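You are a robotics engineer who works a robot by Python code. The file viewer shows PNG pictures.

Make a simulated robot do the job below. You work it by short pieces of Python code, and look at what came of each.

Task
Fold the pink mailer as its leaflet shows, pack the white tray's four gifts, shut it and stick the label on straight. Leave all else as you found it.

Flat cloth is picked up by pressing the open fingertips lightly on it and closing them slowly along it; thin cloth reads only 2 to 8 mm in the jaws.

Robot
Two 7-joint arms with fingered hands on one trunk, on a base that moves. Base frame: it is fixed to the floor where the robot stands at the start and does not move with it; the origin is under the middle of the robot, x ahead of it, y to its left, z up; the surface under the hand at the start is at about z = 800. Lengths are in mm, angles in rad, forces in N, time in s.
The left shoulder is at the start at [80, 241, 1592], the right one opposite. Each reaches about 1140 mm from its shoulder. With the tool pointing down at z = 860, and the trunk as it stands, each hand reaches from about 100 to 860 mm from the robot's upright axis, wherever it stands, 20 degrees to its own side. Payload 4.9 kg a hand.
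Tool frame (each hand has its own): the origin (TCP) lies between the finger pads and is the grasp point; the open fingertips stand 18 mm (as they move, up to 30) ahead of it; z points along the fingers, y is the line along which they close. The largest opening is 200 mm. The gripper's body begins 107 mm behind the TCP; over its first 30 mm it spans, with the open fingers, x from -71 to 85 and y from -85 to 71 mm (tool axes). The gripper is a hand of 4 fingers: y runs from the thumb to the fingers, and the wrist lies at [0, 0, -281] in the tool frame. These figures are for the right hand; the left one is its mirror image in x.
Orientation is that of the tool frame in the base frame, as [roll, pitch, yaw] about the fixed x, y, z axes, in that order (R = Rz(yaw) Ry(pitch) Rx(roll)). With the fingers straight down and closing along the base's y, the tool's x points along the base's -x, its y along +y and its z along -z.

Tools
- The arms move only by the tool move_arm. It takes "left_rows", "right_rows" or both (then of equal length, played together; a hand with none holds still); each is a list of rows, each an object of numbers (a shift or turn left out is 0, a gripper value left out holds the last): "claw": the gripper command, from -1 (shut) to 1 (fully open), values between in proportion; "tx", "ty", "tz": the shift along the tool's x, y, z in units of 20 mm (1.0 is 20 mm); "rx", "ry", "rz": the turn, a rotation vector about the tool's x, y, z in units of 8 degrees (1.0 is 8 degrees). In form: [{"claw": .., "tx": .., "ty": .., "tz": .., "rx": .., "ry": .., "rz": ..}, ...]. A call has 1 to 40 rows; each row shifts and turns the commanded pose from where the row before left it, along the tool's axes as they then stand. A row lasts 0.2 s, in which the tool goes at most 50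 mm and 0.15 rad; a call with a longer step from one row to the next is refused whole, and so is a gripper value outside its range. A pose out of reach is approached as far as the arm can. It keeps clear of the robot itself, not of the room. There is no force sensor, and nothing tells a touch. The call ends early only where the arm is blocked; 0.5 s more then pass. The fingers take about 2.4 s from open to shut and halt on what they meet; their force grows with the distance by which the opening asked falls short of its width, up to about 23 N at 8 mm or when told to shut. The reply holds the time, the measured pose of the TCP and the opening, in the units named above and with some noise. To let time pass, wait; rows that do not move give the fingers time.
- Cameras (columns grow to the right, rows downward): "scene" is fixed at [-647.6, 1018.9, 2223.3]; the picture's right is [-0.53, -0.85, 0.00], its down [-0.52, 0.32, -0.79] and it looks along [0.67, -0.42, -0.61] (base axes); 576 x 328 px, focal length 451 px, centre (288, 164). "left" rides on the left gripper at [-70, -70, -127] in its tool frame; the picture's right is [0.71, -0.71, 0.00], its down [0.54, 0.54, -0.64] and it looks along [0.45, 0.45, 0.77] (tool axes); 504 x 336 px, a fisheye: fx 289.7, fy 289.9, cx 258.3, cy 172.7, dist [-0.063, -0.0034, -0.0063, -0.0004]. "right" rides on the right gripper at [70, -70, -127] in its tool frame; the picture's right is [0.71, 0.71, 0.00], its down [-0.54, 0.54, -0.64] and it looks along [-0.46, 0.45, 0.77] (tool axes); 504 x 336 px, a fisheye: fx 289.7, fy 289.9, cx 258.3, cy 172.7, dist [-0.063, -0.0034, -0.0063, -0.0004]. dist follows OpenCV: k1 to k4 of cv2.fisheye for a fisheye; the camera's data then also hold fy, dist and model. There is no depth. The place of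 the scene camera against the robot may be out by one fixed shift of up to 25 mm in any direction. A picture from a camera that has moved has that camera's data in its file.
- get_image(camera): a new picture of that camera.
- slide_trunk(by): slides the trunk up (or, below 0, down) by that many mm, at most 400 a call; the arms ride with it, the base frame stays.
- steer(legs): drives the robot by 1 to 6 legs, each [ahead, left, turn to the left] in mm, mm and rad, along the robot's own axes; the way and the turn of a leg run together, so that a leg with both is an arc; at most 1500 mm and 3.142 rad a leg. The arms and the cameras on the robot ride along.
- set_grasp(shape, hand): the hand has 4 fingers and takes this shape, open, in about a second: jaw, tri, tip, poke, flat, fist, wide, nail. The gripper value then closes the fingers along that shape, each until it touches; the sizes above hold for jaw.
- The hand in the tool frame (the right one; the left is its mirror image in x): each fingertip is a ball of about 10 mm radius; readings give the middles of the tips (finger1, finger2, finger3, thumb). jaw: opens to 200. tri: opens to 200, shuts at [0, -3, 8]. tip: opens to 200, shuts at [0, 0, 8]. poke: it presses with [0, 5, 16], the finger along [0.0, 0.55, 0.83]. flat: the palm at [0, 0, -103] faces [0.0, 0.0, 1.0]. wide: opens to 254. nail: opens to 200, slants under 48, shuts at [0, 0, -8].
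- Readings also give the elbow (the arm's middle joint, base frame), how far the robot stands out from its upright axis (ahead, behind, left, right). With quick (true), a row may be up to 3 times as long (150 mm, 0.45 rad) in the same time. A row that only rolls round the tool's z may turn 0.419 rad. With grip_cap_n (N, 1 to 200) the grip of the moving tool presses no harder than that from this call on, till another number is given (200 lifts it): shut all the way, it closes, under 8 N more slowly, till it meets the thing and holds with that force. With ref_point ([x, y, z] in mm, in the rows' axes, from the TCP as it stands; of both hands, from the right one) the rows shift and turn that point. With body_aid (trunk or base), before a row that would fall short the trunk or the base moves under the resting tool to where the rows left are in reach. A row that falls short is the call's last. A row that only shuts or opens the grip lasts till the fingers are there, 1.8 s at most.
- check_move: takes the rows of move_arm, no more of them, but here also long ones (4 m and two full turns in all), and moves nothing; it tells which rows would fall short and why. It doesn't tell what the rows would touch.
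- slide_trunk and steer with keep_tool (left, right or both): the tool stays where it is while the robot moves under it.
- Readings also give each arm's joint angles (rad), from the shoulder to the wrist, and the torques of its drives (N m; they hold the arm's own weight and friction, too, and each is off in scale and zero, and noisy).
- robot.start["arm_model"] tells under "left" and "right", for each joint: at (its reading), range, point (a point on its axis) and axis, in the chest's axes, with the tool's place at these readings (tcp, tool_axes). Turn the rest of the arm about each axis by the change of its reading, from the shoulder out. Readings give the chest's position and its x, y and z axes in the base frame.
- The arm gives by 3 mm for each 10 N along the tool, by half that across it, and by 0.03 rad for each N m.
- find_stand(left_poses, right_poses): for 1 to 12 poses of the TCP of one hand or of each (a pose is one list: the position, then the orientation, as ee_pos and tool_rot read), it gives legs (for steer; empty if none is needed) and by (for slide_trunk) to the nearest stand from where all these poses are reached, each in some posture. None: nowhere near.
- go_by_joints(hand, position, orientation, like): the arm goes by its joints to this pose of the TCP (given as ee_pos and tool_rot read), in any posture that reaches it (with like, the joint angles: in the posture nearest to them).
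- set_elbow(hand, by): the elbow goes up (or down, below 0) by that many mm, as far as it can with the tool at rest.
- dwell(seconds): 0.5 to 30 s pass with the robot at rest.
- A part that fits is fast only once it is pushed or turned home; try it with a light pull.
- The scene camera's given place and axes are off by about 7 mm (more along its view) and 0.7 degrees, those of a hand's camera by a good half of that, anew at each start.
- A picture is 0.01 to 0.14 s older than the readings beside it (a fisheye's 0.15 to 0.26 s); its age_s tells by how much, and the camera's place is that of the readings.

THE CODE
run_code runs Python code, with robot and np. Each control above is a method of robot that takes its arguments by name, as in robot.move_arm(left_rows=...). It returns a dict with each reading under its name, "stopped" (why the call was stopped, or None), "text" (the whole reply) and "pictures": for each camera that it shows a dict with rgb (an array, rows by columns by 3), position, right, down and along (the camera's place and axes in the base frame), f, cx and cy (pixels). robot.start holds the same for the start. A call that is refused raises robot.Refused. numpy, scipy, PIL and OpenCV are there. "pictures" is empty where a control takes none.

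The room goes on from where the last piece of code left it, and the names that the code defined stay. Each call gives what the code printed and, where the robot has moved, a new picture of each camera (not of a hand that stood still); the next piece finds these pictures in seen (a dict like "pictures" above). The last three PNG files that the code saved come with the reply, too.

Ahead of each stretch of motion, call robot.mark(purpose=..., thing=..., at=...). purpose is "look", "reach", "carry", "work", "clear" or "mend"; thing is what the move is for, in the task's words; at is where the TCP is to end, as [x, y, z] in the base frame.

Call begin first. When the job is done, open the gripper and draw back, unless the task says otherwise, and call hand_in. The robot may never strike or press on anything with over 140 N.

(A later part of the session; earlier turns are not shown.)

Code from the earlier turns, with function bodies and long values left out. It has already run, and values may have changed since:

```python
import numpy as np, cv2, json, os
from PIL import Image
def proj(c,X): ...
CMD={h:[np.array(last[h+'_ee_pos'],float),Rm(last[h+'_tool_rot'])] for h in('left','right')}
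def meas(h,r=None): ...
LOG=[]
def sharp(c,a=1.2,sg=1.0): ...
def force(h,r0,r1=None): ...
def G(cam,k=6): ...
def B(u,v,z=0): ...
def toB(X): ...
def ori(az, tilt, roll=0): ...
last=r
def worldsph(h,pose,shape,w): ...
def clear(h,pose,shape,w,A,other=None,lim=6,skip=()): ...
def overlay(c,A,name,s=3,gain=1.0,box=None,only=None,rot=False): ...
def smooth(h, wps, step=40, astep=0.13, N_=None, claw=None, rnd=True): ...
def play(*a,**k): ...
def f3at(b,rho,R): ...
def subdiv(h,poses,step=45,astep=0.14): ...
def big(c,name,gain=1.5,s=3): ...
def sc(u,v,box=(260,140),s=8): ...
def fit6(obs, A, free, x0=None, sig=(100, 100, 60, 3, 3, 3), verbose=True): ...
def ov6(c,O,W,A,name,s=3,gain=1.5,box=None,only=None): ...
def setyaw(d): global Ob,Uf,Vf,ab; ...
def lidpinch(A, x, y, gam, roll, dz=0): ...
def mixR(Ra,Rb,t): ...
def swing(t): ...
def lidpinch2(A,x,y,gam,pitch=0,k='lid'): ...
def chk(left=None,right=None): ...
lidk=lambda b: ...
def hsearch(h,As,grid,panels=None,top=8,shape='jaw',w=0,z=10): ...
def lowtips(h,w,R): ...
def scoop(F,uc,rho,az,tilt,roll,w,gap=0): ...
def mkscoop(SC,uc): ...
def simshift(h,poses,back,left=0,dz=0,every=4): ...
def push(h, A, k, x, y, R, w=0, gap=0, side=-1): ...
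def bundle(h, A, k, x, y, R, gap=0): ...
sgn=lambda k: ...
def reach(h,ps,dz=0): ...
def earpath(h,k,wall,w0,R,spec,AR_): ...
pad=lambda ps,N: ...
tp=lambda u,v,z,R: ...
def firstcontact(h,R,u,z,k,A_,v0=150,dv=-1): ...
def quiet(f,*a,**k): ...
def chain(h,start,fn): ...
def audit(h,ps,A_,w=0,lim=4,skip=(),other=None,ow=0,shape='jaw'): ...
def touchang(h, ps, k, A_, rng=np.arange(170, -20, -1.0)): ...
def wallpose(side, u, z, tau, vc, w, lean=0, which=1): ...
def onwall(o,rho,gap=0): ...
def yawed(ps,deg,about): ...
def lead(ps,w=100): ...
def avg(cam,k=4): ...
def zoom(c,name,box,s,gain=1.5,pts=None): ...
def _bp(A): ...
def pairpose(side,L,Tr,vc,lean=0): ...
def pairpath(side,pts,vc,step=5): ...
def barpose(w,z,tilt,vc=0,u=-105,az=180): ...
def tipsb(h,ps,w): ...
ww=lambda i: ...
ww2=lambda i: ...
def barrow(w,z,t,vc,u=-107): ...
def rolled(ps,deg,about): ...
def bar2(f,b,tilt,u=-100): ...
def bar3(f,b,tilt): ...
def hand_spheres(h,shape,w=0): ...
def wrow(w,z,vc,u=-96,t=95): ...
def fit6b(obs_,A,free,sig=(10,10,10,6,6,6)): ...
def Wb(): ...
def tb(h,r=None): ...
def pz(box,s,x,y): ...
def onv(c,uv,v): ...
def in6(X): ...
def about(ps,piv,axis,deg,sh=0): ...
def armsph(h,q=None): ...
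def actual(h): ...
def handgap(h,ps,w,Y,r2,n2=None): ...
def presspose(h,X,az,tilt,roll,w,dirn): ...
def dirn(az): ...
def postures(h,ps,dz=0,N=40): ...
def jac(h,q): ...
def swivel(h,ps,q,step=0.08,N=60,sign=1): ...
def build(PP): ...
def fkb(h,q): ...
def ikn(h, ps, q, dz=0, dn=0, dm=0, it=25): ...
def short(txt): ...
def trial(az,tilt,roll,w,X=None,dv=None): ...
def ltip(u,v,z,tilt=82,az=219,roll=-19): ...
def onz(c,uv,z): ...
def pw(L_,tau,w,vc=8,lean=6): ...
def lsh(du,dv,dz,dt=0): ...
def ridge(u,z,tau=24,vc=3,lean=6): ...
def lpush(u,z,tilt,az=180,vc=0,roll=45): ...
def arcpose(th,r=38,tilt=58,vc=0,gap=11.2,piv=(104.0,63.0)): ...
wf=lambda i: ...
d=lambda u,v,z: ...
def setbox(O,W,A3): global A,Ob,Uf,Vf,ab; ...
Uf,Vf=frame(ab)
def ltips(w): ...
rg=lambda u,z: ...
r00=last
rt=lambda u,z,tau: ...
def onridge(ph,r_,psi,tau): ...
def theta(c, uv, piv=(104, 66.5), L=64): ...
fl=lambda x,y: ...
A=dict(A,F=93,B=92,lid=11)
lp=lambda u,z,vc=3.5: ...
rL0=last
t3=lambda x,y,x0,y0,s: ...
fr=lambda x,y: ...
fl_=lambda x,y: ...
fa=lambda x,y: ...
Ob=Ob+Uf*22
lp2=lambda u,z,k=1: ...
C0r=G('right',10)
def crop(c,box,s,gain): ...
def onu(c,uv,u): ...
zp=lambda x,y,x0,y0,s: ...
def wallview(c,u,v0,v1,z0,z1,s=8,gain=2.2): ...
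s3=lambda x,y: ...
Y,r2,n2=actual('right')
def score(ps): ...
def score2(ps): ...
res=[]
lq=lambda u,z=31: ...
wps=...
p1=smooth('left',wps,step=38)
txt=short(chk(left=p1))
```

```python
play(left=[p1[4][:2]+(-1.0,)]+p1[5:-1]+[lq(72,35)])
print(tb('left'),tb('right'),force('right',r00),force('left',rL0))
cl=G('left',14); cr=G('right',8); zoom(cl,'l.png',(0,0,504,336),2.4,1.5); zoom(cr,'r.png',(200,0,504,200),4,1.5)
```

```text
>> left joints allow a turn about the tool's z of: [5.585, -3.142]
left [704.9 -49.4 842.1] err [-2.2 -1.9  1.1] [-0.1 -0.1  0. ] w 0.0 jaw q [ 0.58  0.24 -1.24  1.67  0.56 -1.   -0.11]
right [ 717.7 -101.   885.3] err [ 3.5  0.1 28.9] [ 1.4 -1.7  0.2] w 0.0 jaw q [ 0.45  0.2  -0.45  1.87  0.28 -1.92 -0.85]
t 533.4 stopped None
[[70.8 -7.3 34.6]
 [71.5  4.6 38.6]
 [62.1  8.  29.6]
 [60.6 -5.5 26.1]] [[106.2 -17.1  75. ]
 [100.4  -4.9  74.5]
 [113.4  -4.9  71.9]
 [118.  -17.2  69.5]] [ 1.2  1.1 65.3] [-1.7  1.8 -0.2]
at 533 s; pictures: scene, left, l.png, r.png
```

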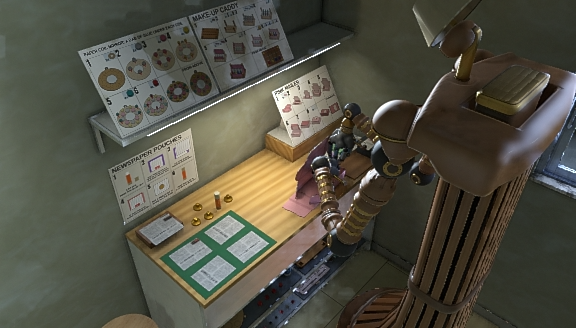

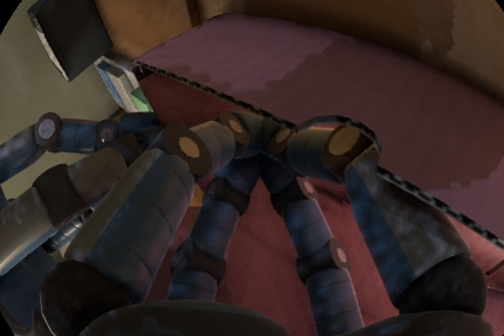

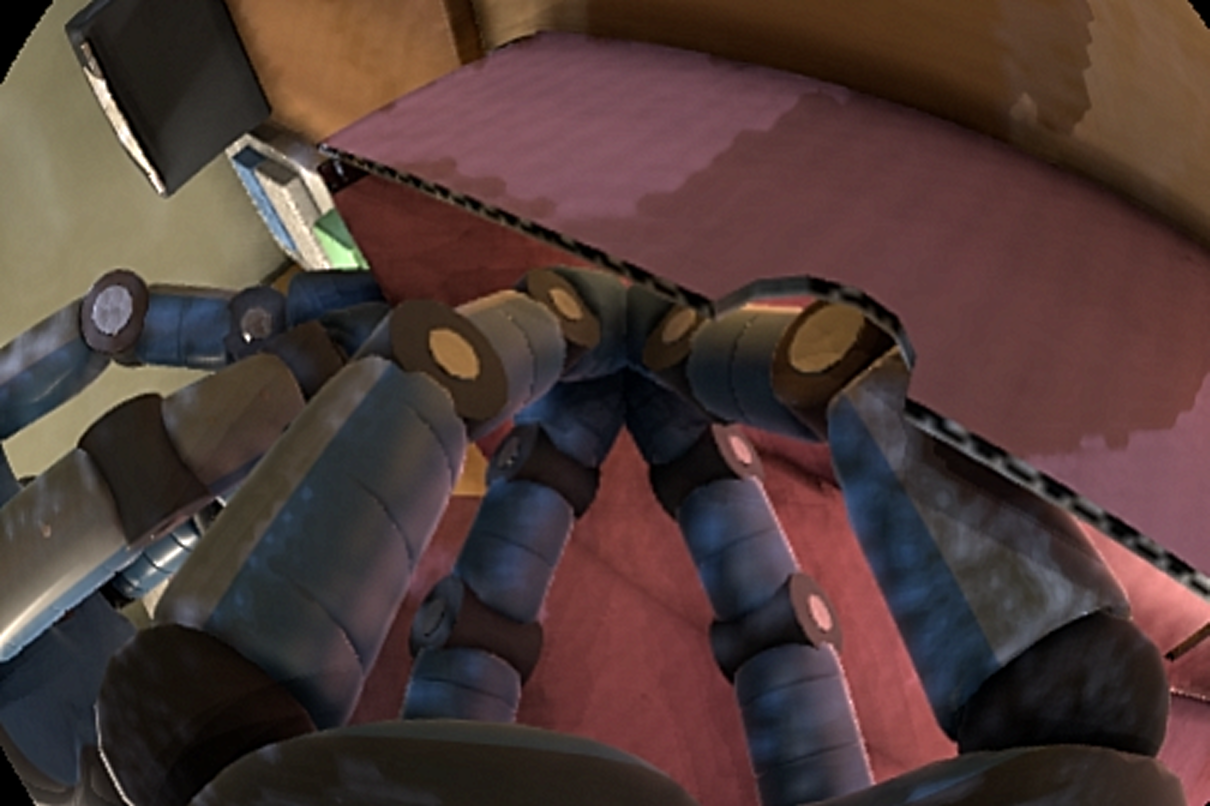

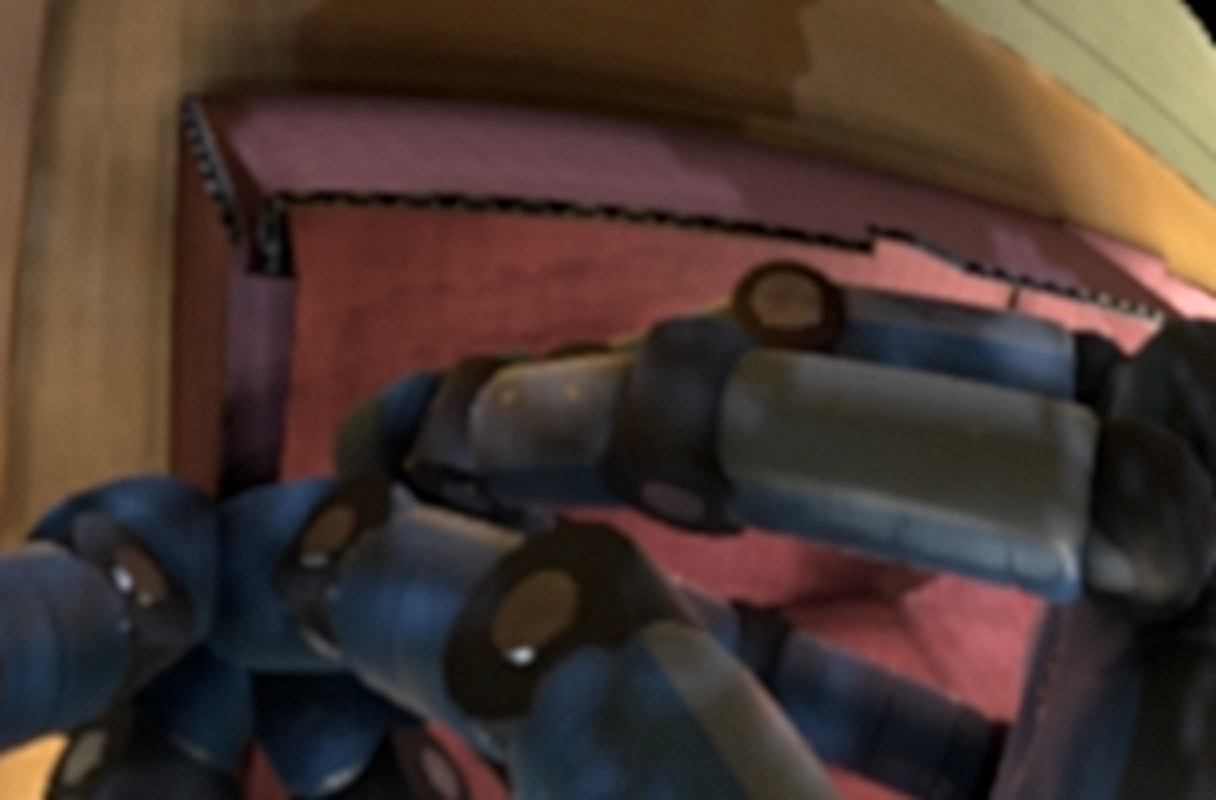

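```python
A['F']=83.5
pL,RL=meas('left'); camL=RL.T@(cl['position']-pL)
def visible(ps,X):
    c=ps[0]+ps[1]@camL; o=toB(c); x=toB(X)
    # over the front wall?
    t=(-74-o[1])/(x[1]-o[1]); zf=(o+(x-o)*t)[2]-63 if 0<t<1 else 99
    S,rad,names=worldsph('left',ps,'jaw',0); dv=(X-c)/np.linalg.norm(X-c); tt=np.clip((S-c)@dv,0,np.linalg.norm(X-c))
    g=[np.linalg.norm(S[i]-c-tt[i]*dv)-rad[i] for i in range(len(S)) if names[i][:2] in('f1','f2','f3','th')]
    return round(zf),round(min(g))
Y,r2,n2=actual('right'); res=[]
for tilt in(42,46,50,54):
  for az in(180,185,190,195):
    for vc in(0,6,12,18):
      for roll in(35,50,65,80):
        ps=lpush(92,25,tilt,az,vc,roll); c=clear('left',ps,'jaw',0,A,lim=30,skip=('iR','sR','oR','eFR','eBR')); g=handgap('left',ps,0,Y,r2,n2)
        v=visible(ps,B(103,-30,1)); s=min([x[2]+(26 if x[0] in('lid','tuck','dL') else 0) for x in c]+[g[0],v[0]+2,v[1]+2])
        res.append((s,tilt,az,vc,roll,[x for x in c][:4],g,v))
res.sort(key=lambda x:-x[0])
for x in res[:10]: print(x)
```

```text
(5, 42, 185, 0, 35, [('lid', 'palm', -20), ('tuck', 'wrist', -19), ('tuck', 'palm', -2), ('lid', 'wrist', -1)], (10, 'f2m', 'f2d'), (3, 22))
(4, 46, 185, 0, 50, [('lid', 'palm', -15), ('tuck', 'wrist', -9), ('lid', 'f2p', 0), ('lid', 'wrist', 3)], (8, 'f1m', 'f2tip'), (7, 19))
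(4, 46, 185, 6, 50, [('lid', 'palm', -21), ('tuck', 'wrist', -13), ('lid', 'f2p', -6), ('lid', 'wrist', -3)], (5, 'f1m', 'f2tip'), (13, 23))
(4, 46, 190, 0, 50, [('lid', 'palm', -12), ('lid', 'f2p', -1), ('tuck', 'wrist', 0), ('base', 'f3tip', 4)], (5, 'f1m', 'f2tip'), (7, 24))
(4, 50, 185, 0, 50, [('lid', 'palm', -12), ('lid', 'f2p', 2), ('base', 'f3tip', 4), ('tuck', 'wrist', 4)], (10, 'f1m', 'f2tip'), (3, 19))
(4, 50, 185, 6, 50, [('lid', 'palm', -18), ('lid', 'f2p', -4), ('lid', 'wrist', 0), ('tuck', 'wrist', 0)], (7, 'f1m', 'f2tip'), (8, 23))
(3, 42, 185, 0, 50, [('lid', 'palm', -18), ('tuck', 'wrist', -18), ('lid', 'f2p', -2), ('lid', 'wrist', 1)], (3, 'f1p', 'f1m'), (12, 20))
(3, 42, 190, 6, 35, [('lid', 'palm', -17), ('tuck', 'wrist', -10), ('tuck', 'palm', -1), ('lid', 'f2p', 2)], (7, 'f1p', 'f1m'), (1, 27))
(3, 42, 190, 12, 35, [('lid', 'palm', -23), ('tuck', 'wrist', -16), ('lid', 'f2p', -3), ('tuck', 'palm', -3)], (5, 'f1m', 'f2tip'), (6, 31))
(3, 46, 185, 6, 35, [('lid', 'palm', -23), ('tuck', 'wrist', -15), ('lid', 'wrist', -4), ('lid', 'f2p', -1)], (11, 'f1m', 'f2tip'), (3, 27))
at 533 s; pictures: none, as the robot has not moved
```

```python
lq=lambda u,z=26: lpush(u,z,48,185,2,50)
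p1=smooth('left',[lq(80,29),lq(87.5)],step=20,astep=0.14)
audit('left',p1,A,0,lim=3,other=[CMD['right']],skip=('lid','tuck','dL')); print(short(chk(left=p1)))
robot.mark(purpose='reach',thing='right inner wall of the pink mailer',at=list(p1[-1][0]))
play(left=p1); rL1=last
print(tb('left'),tb('right'),force('right',r00),force('left',rL0))
cl=G('left',16); cr=G('right',10); CA=(cl,cr); zoom(cl,'l.png',(0,0,504,336),2.4,1.5); zoom(cr,'r.png',(200,0,504,200),4,1.5)
im=wallview(cl,103,-70,10,-12,75,s=12,gain=2.6)
for z in(0,62.5,65): im[int((75-z)*12),::16]=(0,255,0)
for v in(-49,-21.5): im[-100::6,int((10-v)*12)]=(0,255,255)
Image.fromarray(im).save('w.png')
```

```text
left 0 [60.  0. 37.] [('HAND f1d', 'f1m', 11)]
   left 1 [62.  0. 36.] [('HAND f2d', 'f1d', 10)]
   left 2 [65.  0. 33.] [('HAND f2tip', 'f1d', 7)]
   left 3 [75.  0. 28.] [('HAND f2tip', 'f1d', -1), ('iR', 'f1tip', 0), ('iR', 'f2tip', 2)]
every row is in reach
  >> left joints allow a turn about the tool's z of: [6.283, -2.967]
left [712.3 -61.3 832.4] err [-0.9  0.4  1.3] [ 0.1  0.1 -0. ] w 0.0 jaw q [ 0.44  0.33 -1.12  1.53  0.83 -1.01  0.12]
right [ 717.8 -101.   885.3] err [ 3.6  0.1 28.9] [ 1.4 -1.9  0.1] w 0.0 jaw q [ 0.45  0.2  -0.45  1.87  0.27 -1.92 -0.85]
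t 534.6 stopped None
[[85.7 -5.  27.9]
 [84.5  7.5 27.4]
 [76.1  6.1 17. ]
 [76.5 -7.9 18.5]] [[106.2 -17.   75. ]
 [100.5  -4.7  74.5]
 [113.5  -4.8  71.9]
 [118.  -17.1  69.5]] [ 2.5  0.2 64.7] [-8.7  6.5  0.6]
at 535 s; pictures: scene, left, l.png, r.png, w.png
```

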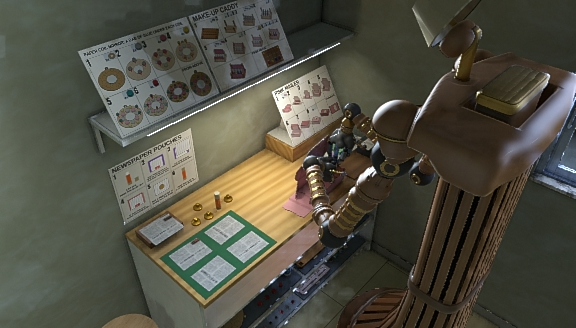

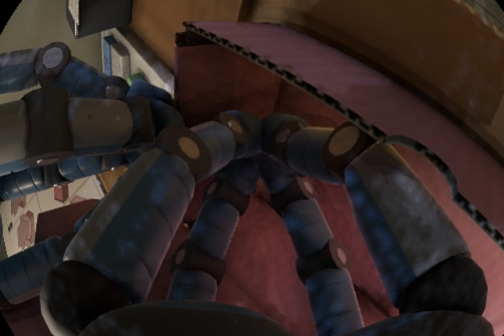

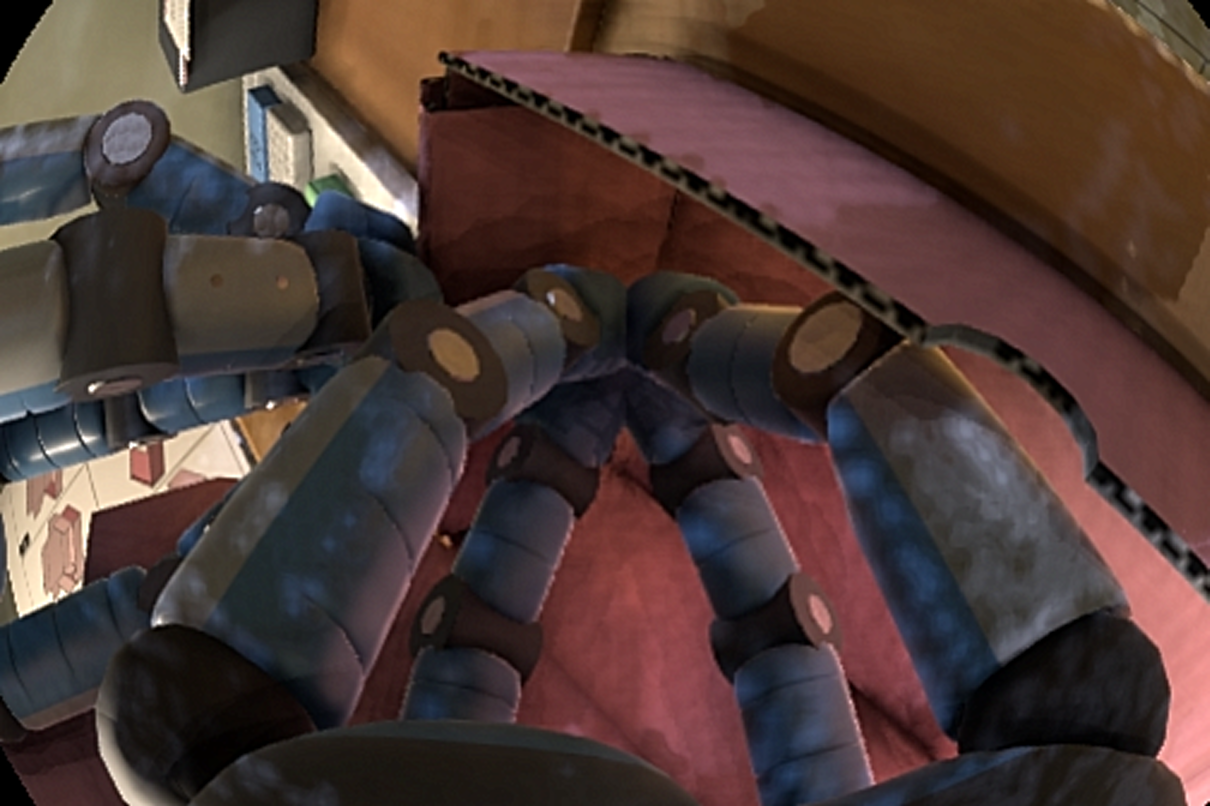

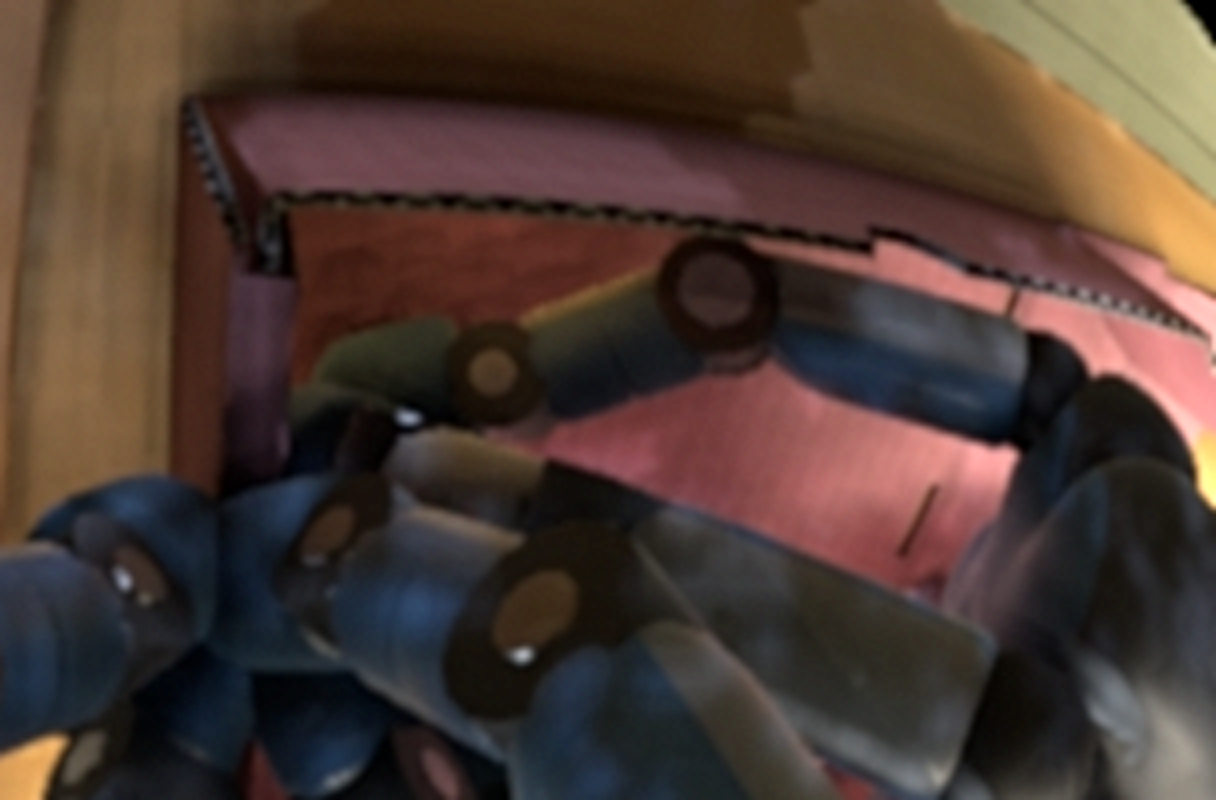

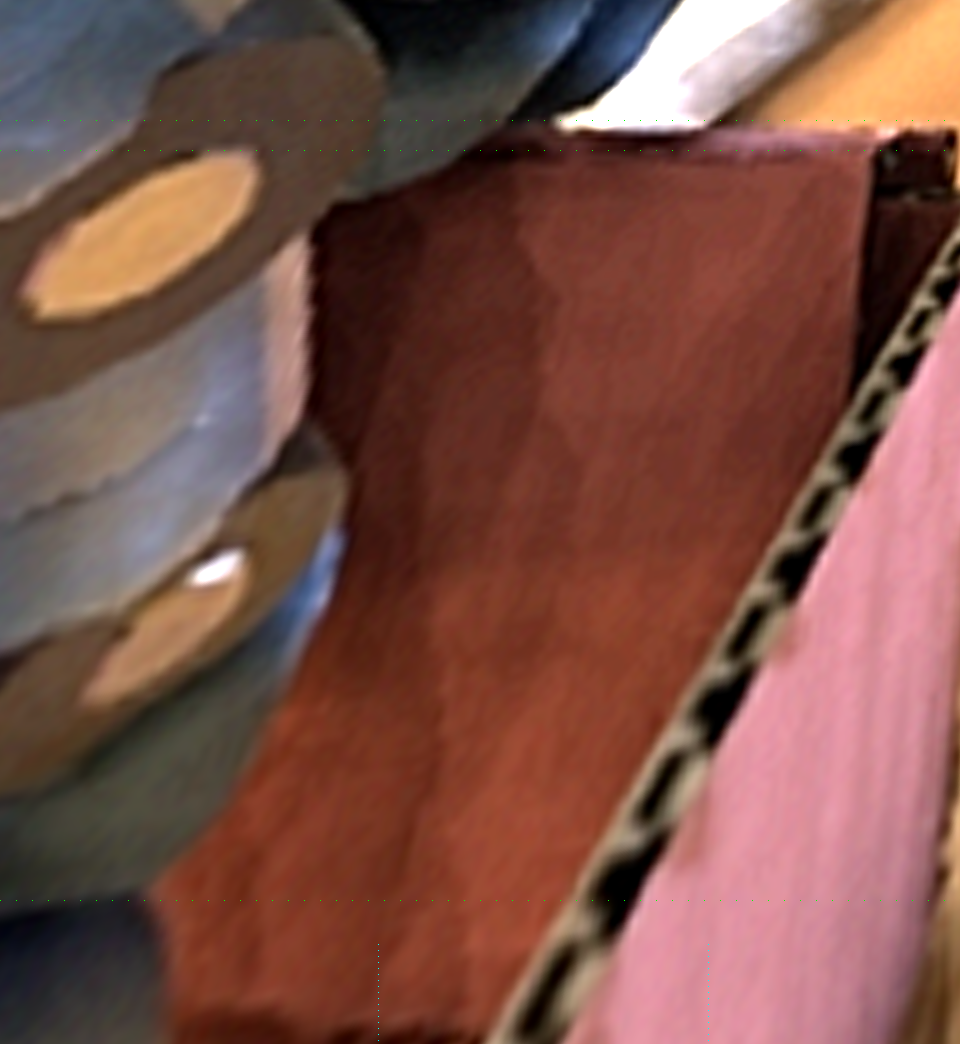

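```python
print(toB(cl['position']))
zoom(cl,'l.png',(165,10,325,130),8,2.4)
for x,y in[(675,195),(665,235),(655,265)]:
    uv=zp(x,y,0,0,2.4); print(onz(cl,uv,0).round(1),onz(cl,uv,2.7).round(1))
overlay(cl,A,'o.png',6,2.0,box=(160,0,340,140))
zoom(cl,'l2.png',(235,165,345,260),10,2.6)
```

```text
[  -4.94305563 -105.15529783  120.2       ]
[ 93.7 -35.    0. ] [ 91.5 -36.6   2.7]
[ 94.2 -23.2   0. ] [ 92.  -25.1   2.7]
[ 95.4 -13.5   0. ] [ 93.1 -15.5   2.7]
at 535 s; pictures: l.png, o.png, l2.png
```

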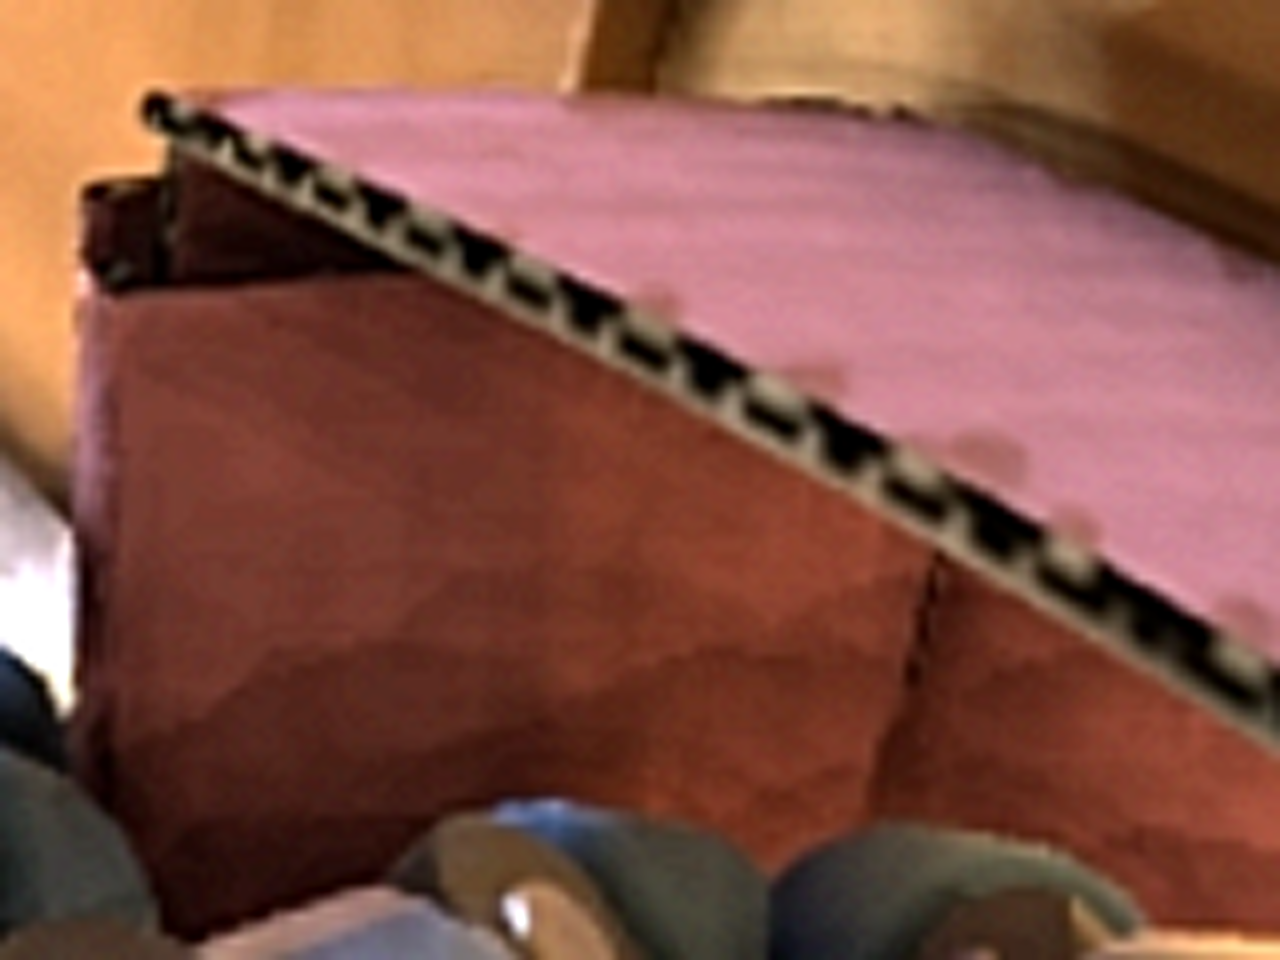

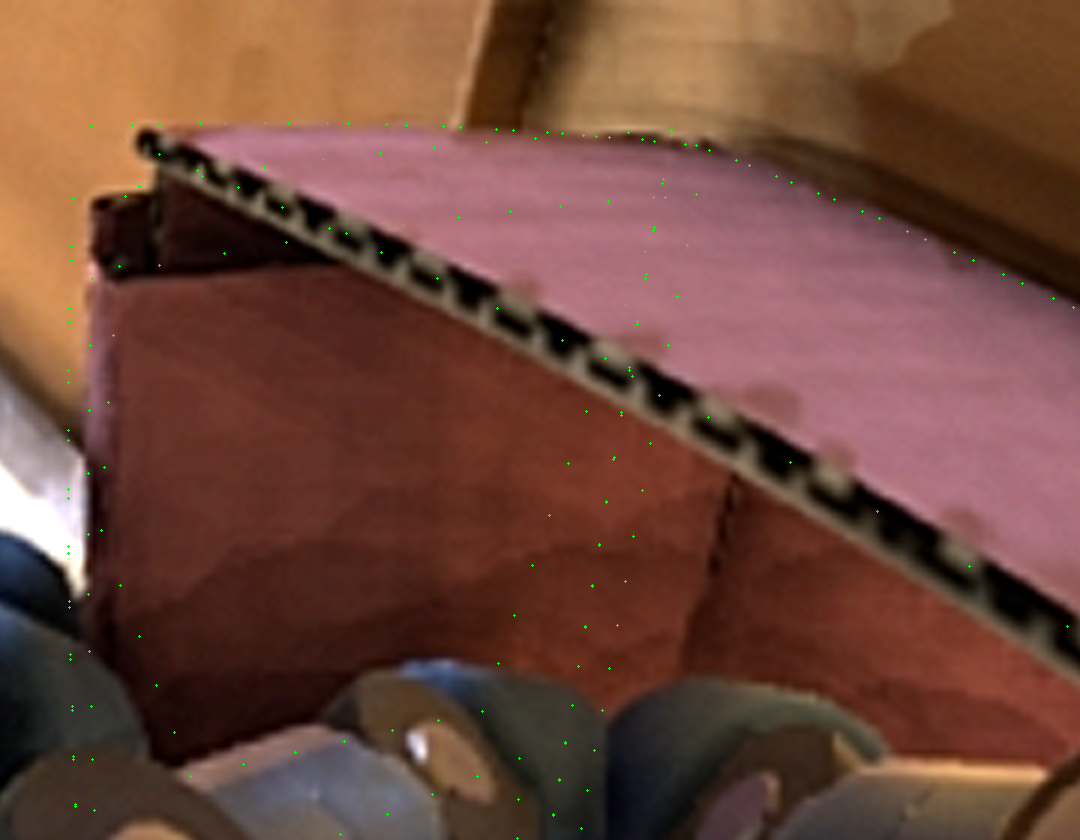

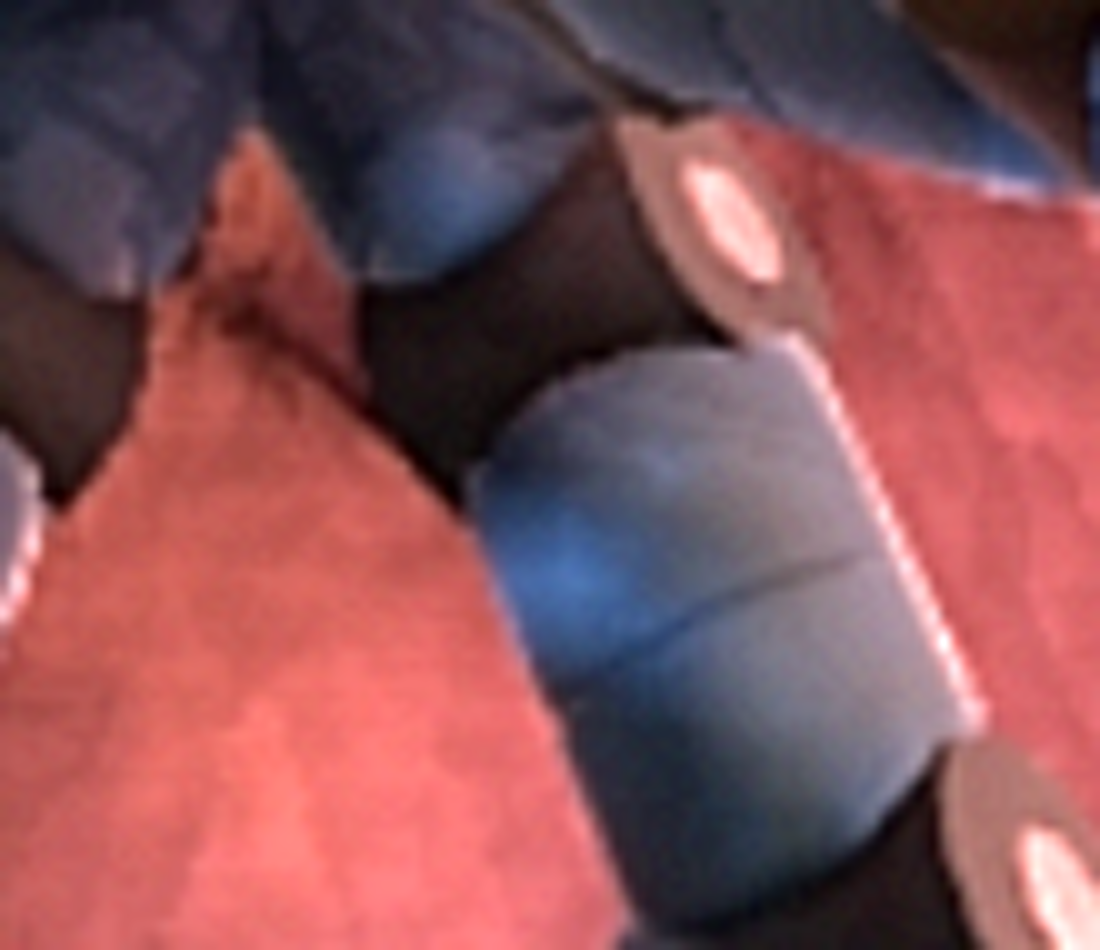

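```python
def secview(c,v,u0=85,u1=120,z0=-5,z1=72,s=12,gain=2.4):
    us=np.arange(u0,u1,1/s); zs=np.arange(z1,z0,-1/s); U,Z=np.meshgrid(us,zs)
    X=Ob+U[...,None]*Uf+v*Vf+Z[...,None]*np.array([0,0,1.]); uv=proj(c,X.reshape(-1,3)).reshape(U.shape+(2,)).astype(np.float32)
    im=np.clip(cv2.remap(sharp(c,.7)['rgb'].astype(np.float32),uv[...,0],uv[...,1],cv2.INTER_CUBIC)*gain,0,255).astype(np.uint8)
    for u in range(int(np.ceil(u0/5)*5),int(u1),5): im[::14,int((u-u0)*s)]=(0,255,0)
    for z in range(0,int(z1),10): im[int((z1-z)*s),::14]=(0,255,0)
    return im
vo=float(0)
Image.fromarray(np.hstack([secview(C0r,-64),secview(cr,-64),secview(cl,-64,70,125)])).save('w.png')
print(toB(cr['position']))
uv=zp(915,115,165,10,8); print(onz(cl,uv,-2.4),onz(cl,uv,0))
for x,y in[(935,560),(915,680),(880,750)]: print(onz(cl,zp(x,y,165,10,8),0).round(1))
```

```text
[ 130.51396404 -128.37039034  190.46852008]
[105.66910235 -67.35924792  -2.4       ] [103.50377462 -68.09913797   0.        ]
[ 93.5 -36.    0. ]
[ 93. -26.  -0.]
[ 95.  -18.7   0. ]
at 535 s; pictures: w.png
```

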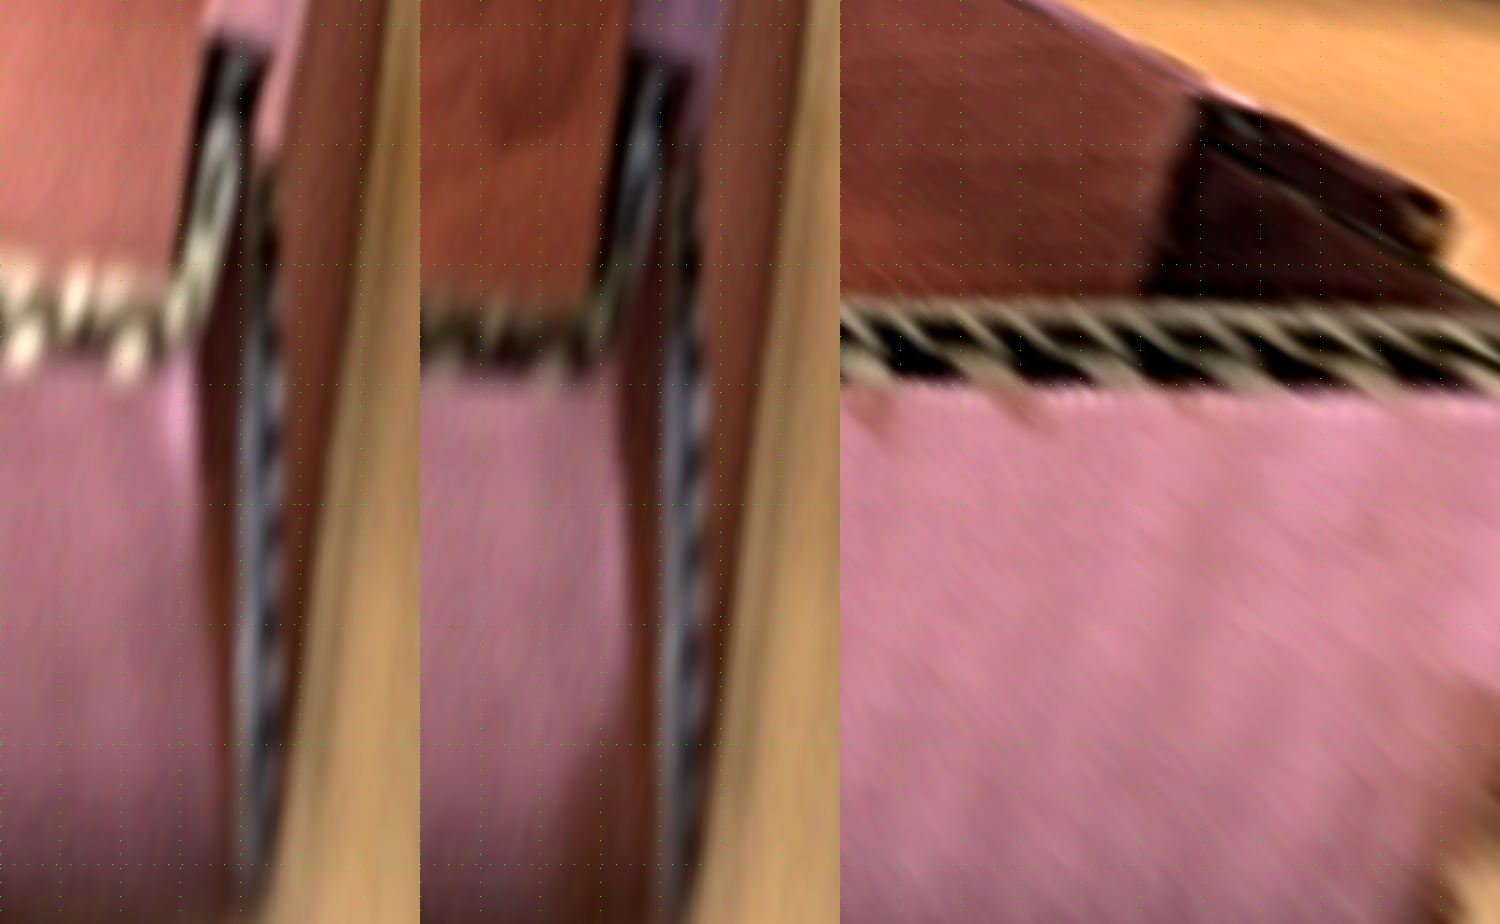

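```python
def footm(c,show_=None):
    # floor-plane view around the front tab and base corner
    s=16; us=np.arange(80,115,1/s); vs=np.arange(-8,-75,-1/s); U,V=np.meshgrid(us,vs)
    X=Ob+U[...,None]*Uf+V[...,None]*Vf; uv=proj(c,X.reshape(-1,3)).reshape(U.shape+(2,)).astype(np.float32)
    im=np.clip(cv2.remap(sharp(c,.7)['rgb'].astype(np.float32),uv[...,0],uv[...,1],cv2.INTER_CUBIC)*2.6,0,255).astype(np.uint8)
    for u in range(80,115,5): im[::14,int((u-80)*s)]=(0,255,0)
    for v in range(-70,-8,10): im[int((-8-v)*s),::14]=(0,255,0)
    return im
F0=footm(cl)
k=7; pr=[rt(np.interp(t,[0,1],[117,119]),np.interp(t,[0,.7,1],[44.5,57,60.5]),np.interp(t,[0,1],[8,33])) for t in np.linspace(0,1,k+1)[1:]]
pl=[lq(u) for u in np.linspace(87.5,91,k+1)[1:]]
print(short(chk(left=pl,right=pr)))
robot.mark(purpose='work',thing='right inner wall of the pink mailer',at=list(lq(100)[0]))
play(left=pl,right=pr)
print(tb('left'),tb('right'),force('right',r00),force('left',rL1))
cl=G('left',12); cr=G('right',10); F1=footm(cl)
Image.fromarray(np.hstack([F0,F1])).save('w.png'); zoom(cl,'l.png',(130,10,325,150),6,2.2); zoom(cr,'r.png',(200,0,400,200),5,1.8)
```

```text
every row is in reach
  >> left joints allow a turn about the tool's z of: [6.283, -2.967]
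  >> right joints allow a turn about the tool's z of: [4.014, -2.094]
left [715.5 -66.1 831.2] err [ 0.9 -1.2  0.1] [ 0.2  0.3 -0.1] w 0.0 jaw q [ 0.44  0.33 -1.12  1.53  0.83 -1.02  0.12]
right [ 722.  -110.6  881.1] err [ 5.4 -3.7  7.1] [ 0.6 -0.8 -0.5] w 0.0 jaw q [ 0.51  0.25 -0.3   1.68  0.71 -1.95 -0.94]
t 536.5 stopped None
[[90.4 -5.4 27.4]
 [90.2  8.4 26.1]
 [81.7  5.5 15.5]
 [82.1 -7.  17.4]] [[114.6 -16.9  75.4]
 [107.   -5.3  76.7]
 [118.6  -5.5  68.9]
 [123.4 -16.7  66.7]] [ 5.4 -4.9 14.9] [-1.4  0.8  1. ]
at 536 s; pictures: scene, right, left, w.png, l.png, r.png
```

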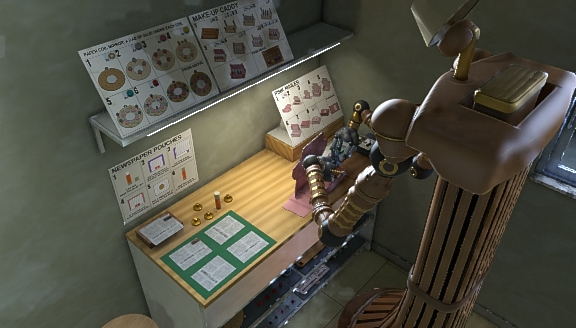

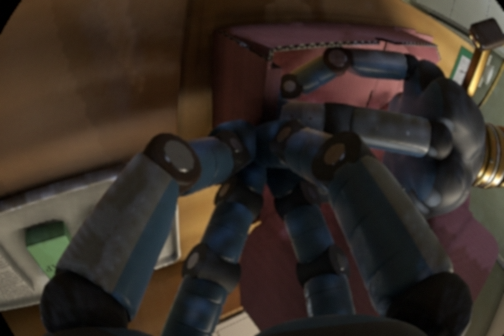

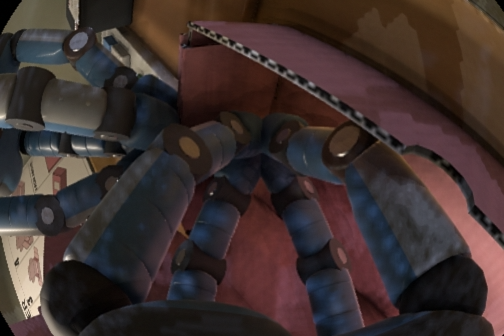

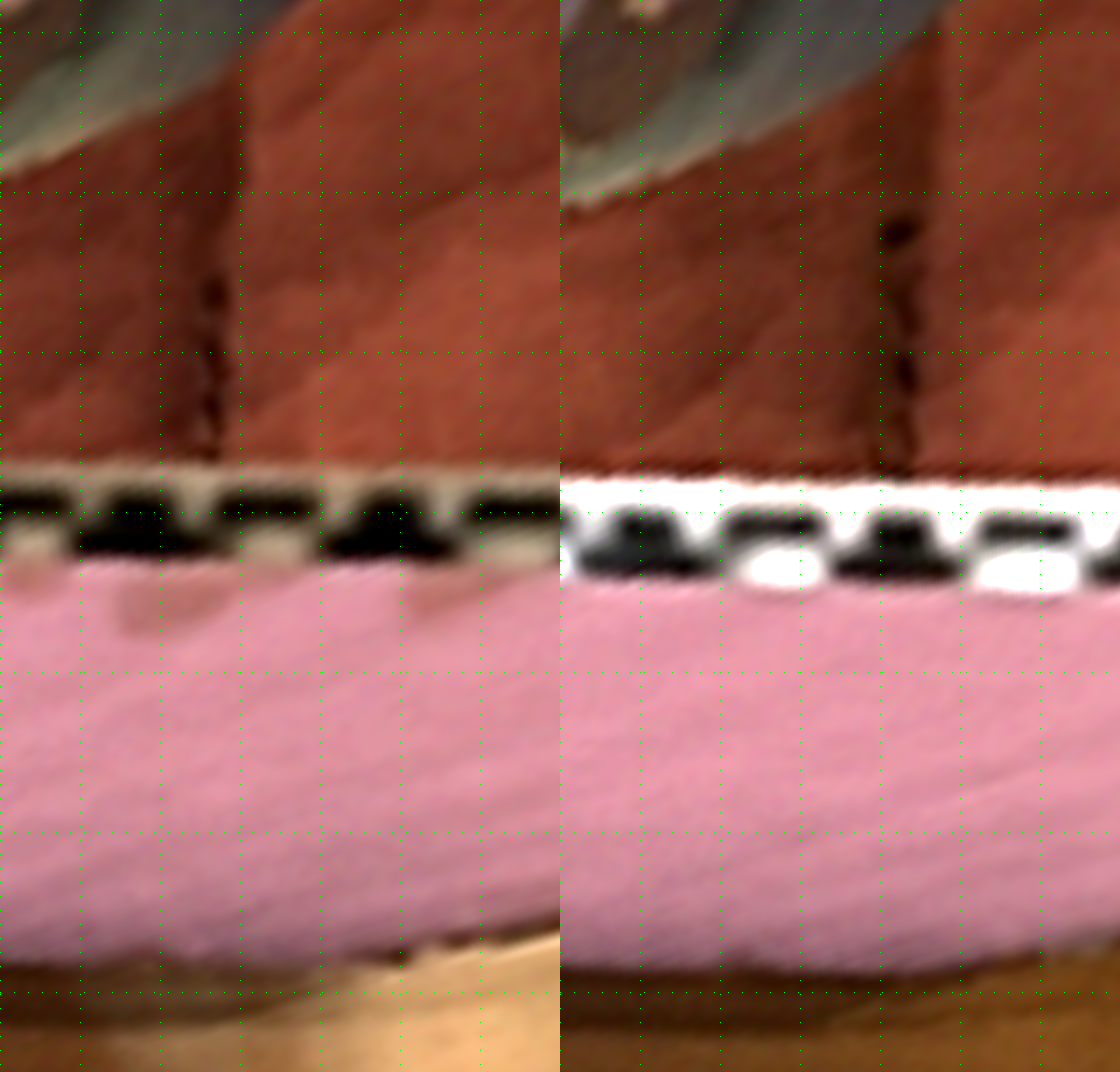

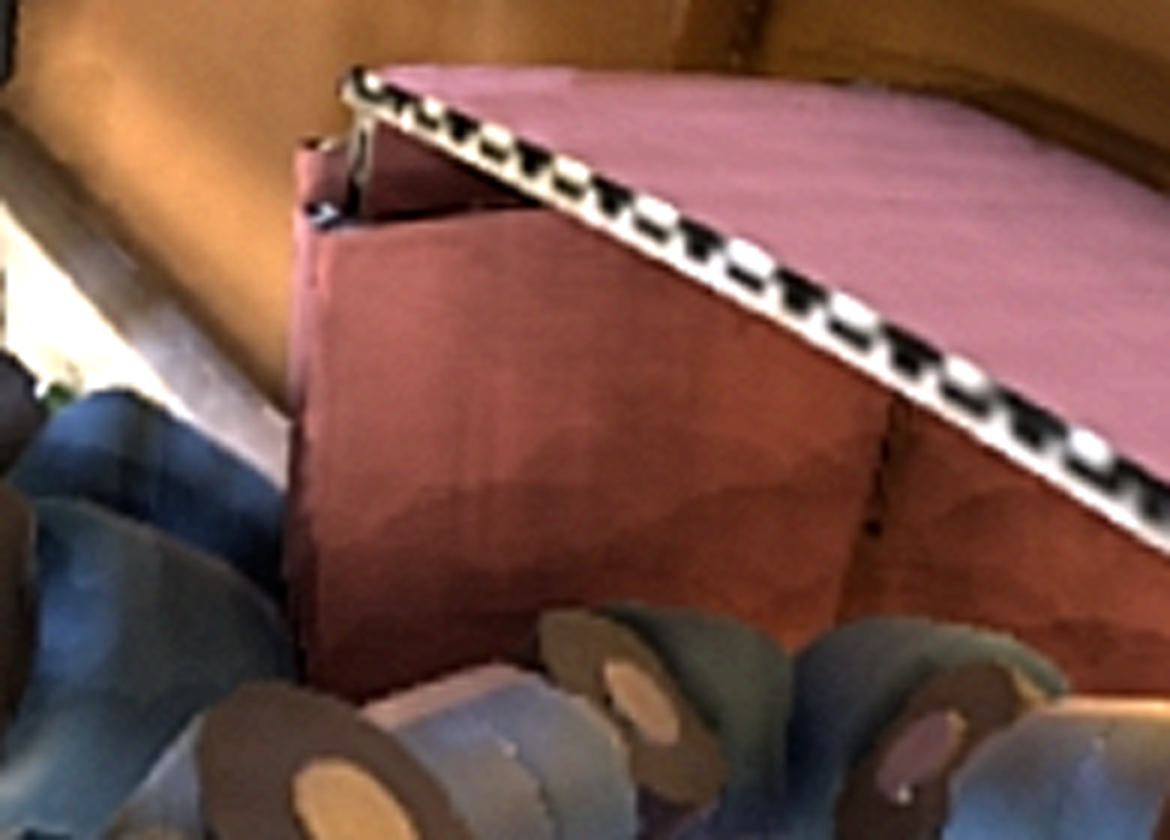

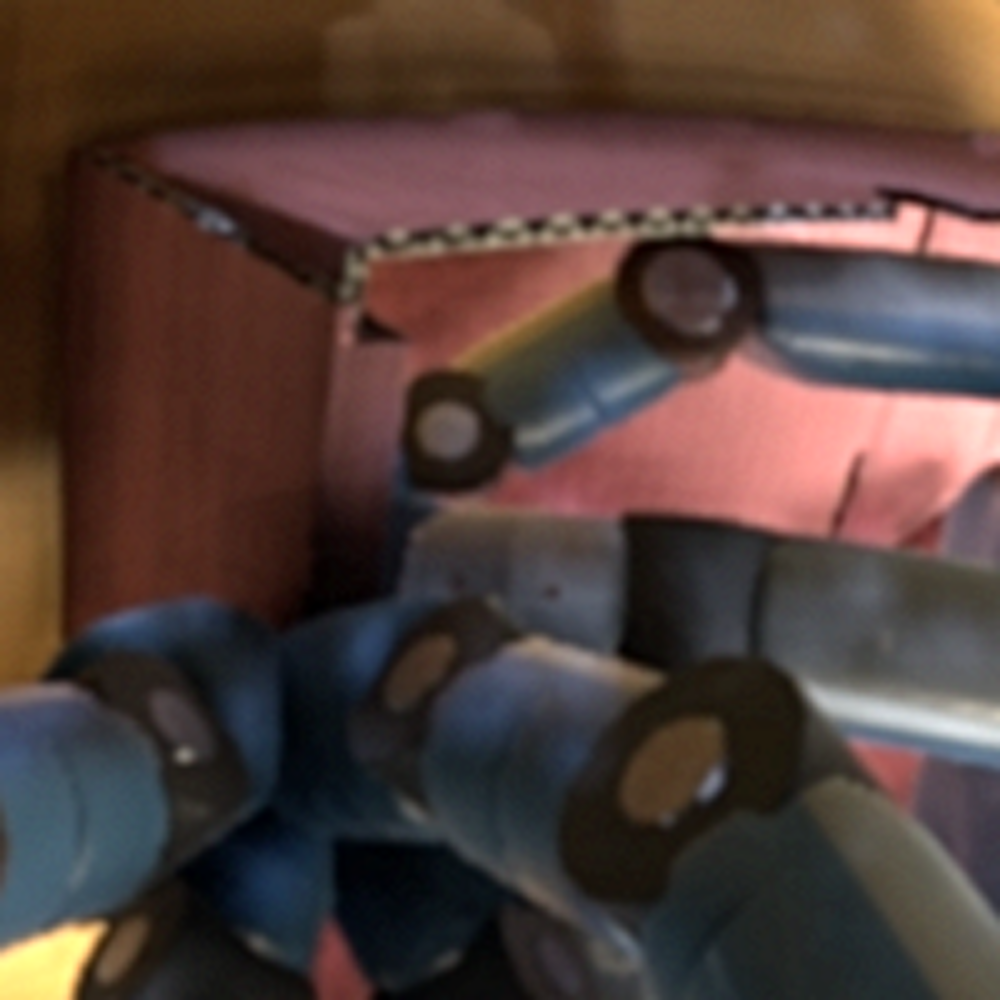

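```python
cl=G('left',24)
Image.fromarray(np.hstack([secview(CA[0],-64,80,125,z0=35,s=15),secview(cl,-64,80,125,z0=35,s=15)])).save('w.png')
Image.fromarray(np.vstack([crop(CA[0],(235,8,315,42),14,3.0),crop(cl,(235,8,315,42),14,3.5)])).save('l.png')
Image.fromarray(np.hstack([crop(CA[0],(262,68,296,118),16,3.0),crop(cl,(262,68,296,118),16,3.0)])).save('l2.png')
print(toB(cl['position']))
```

```text
Traceback (most recent call last):
  File "code373", line 2, in <module>
    Image.fromarray(np.hstack([secview(CA[0],-64,80,125,z0=35,s=15),secview(cl,-64,80,125,z0=35,s=15)])).save('w.png')
                               ~~~~~~~^^^^^^^^^^^^^^^^^^^^^^^^^^^^^
  File "code371", line 6, in secview
    for z in range(0,int(z1),10): im[int((z1-z)*s),::14]=(0,255,0)
                                  ~~^^^^^^^^^^^^^^^^^^^^
IndexError: index 1080 is out of bounds for axis 0 with size 555
at 536 s; pictures: none, as the robot has not moved
```

```python
Image.fromarray(np.hstack([secview(CA[0],-64,80,125,s=15)[:560],secview(cl,-64,80,125,s=15)[:560]])).save('w.png')
Image.fromarray(np.vstack([crop(CA[0],(235,8,315,42),14,3.0),crop(cl,(235,8,315,42),14,3.5)])).save('l.png')
Image.fromarray(np.hstack([crop(CA[0],(262,68,296,118),16,3.0),crop(cl,(262,68,296,118),16,3.0)])).save('l2.png')
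print(toB(cl['position']))
```

```text
[   0.1855386  -104.71086427  120.4       ]
at 536 s; pictures: w.png, l.png, l2.png
```

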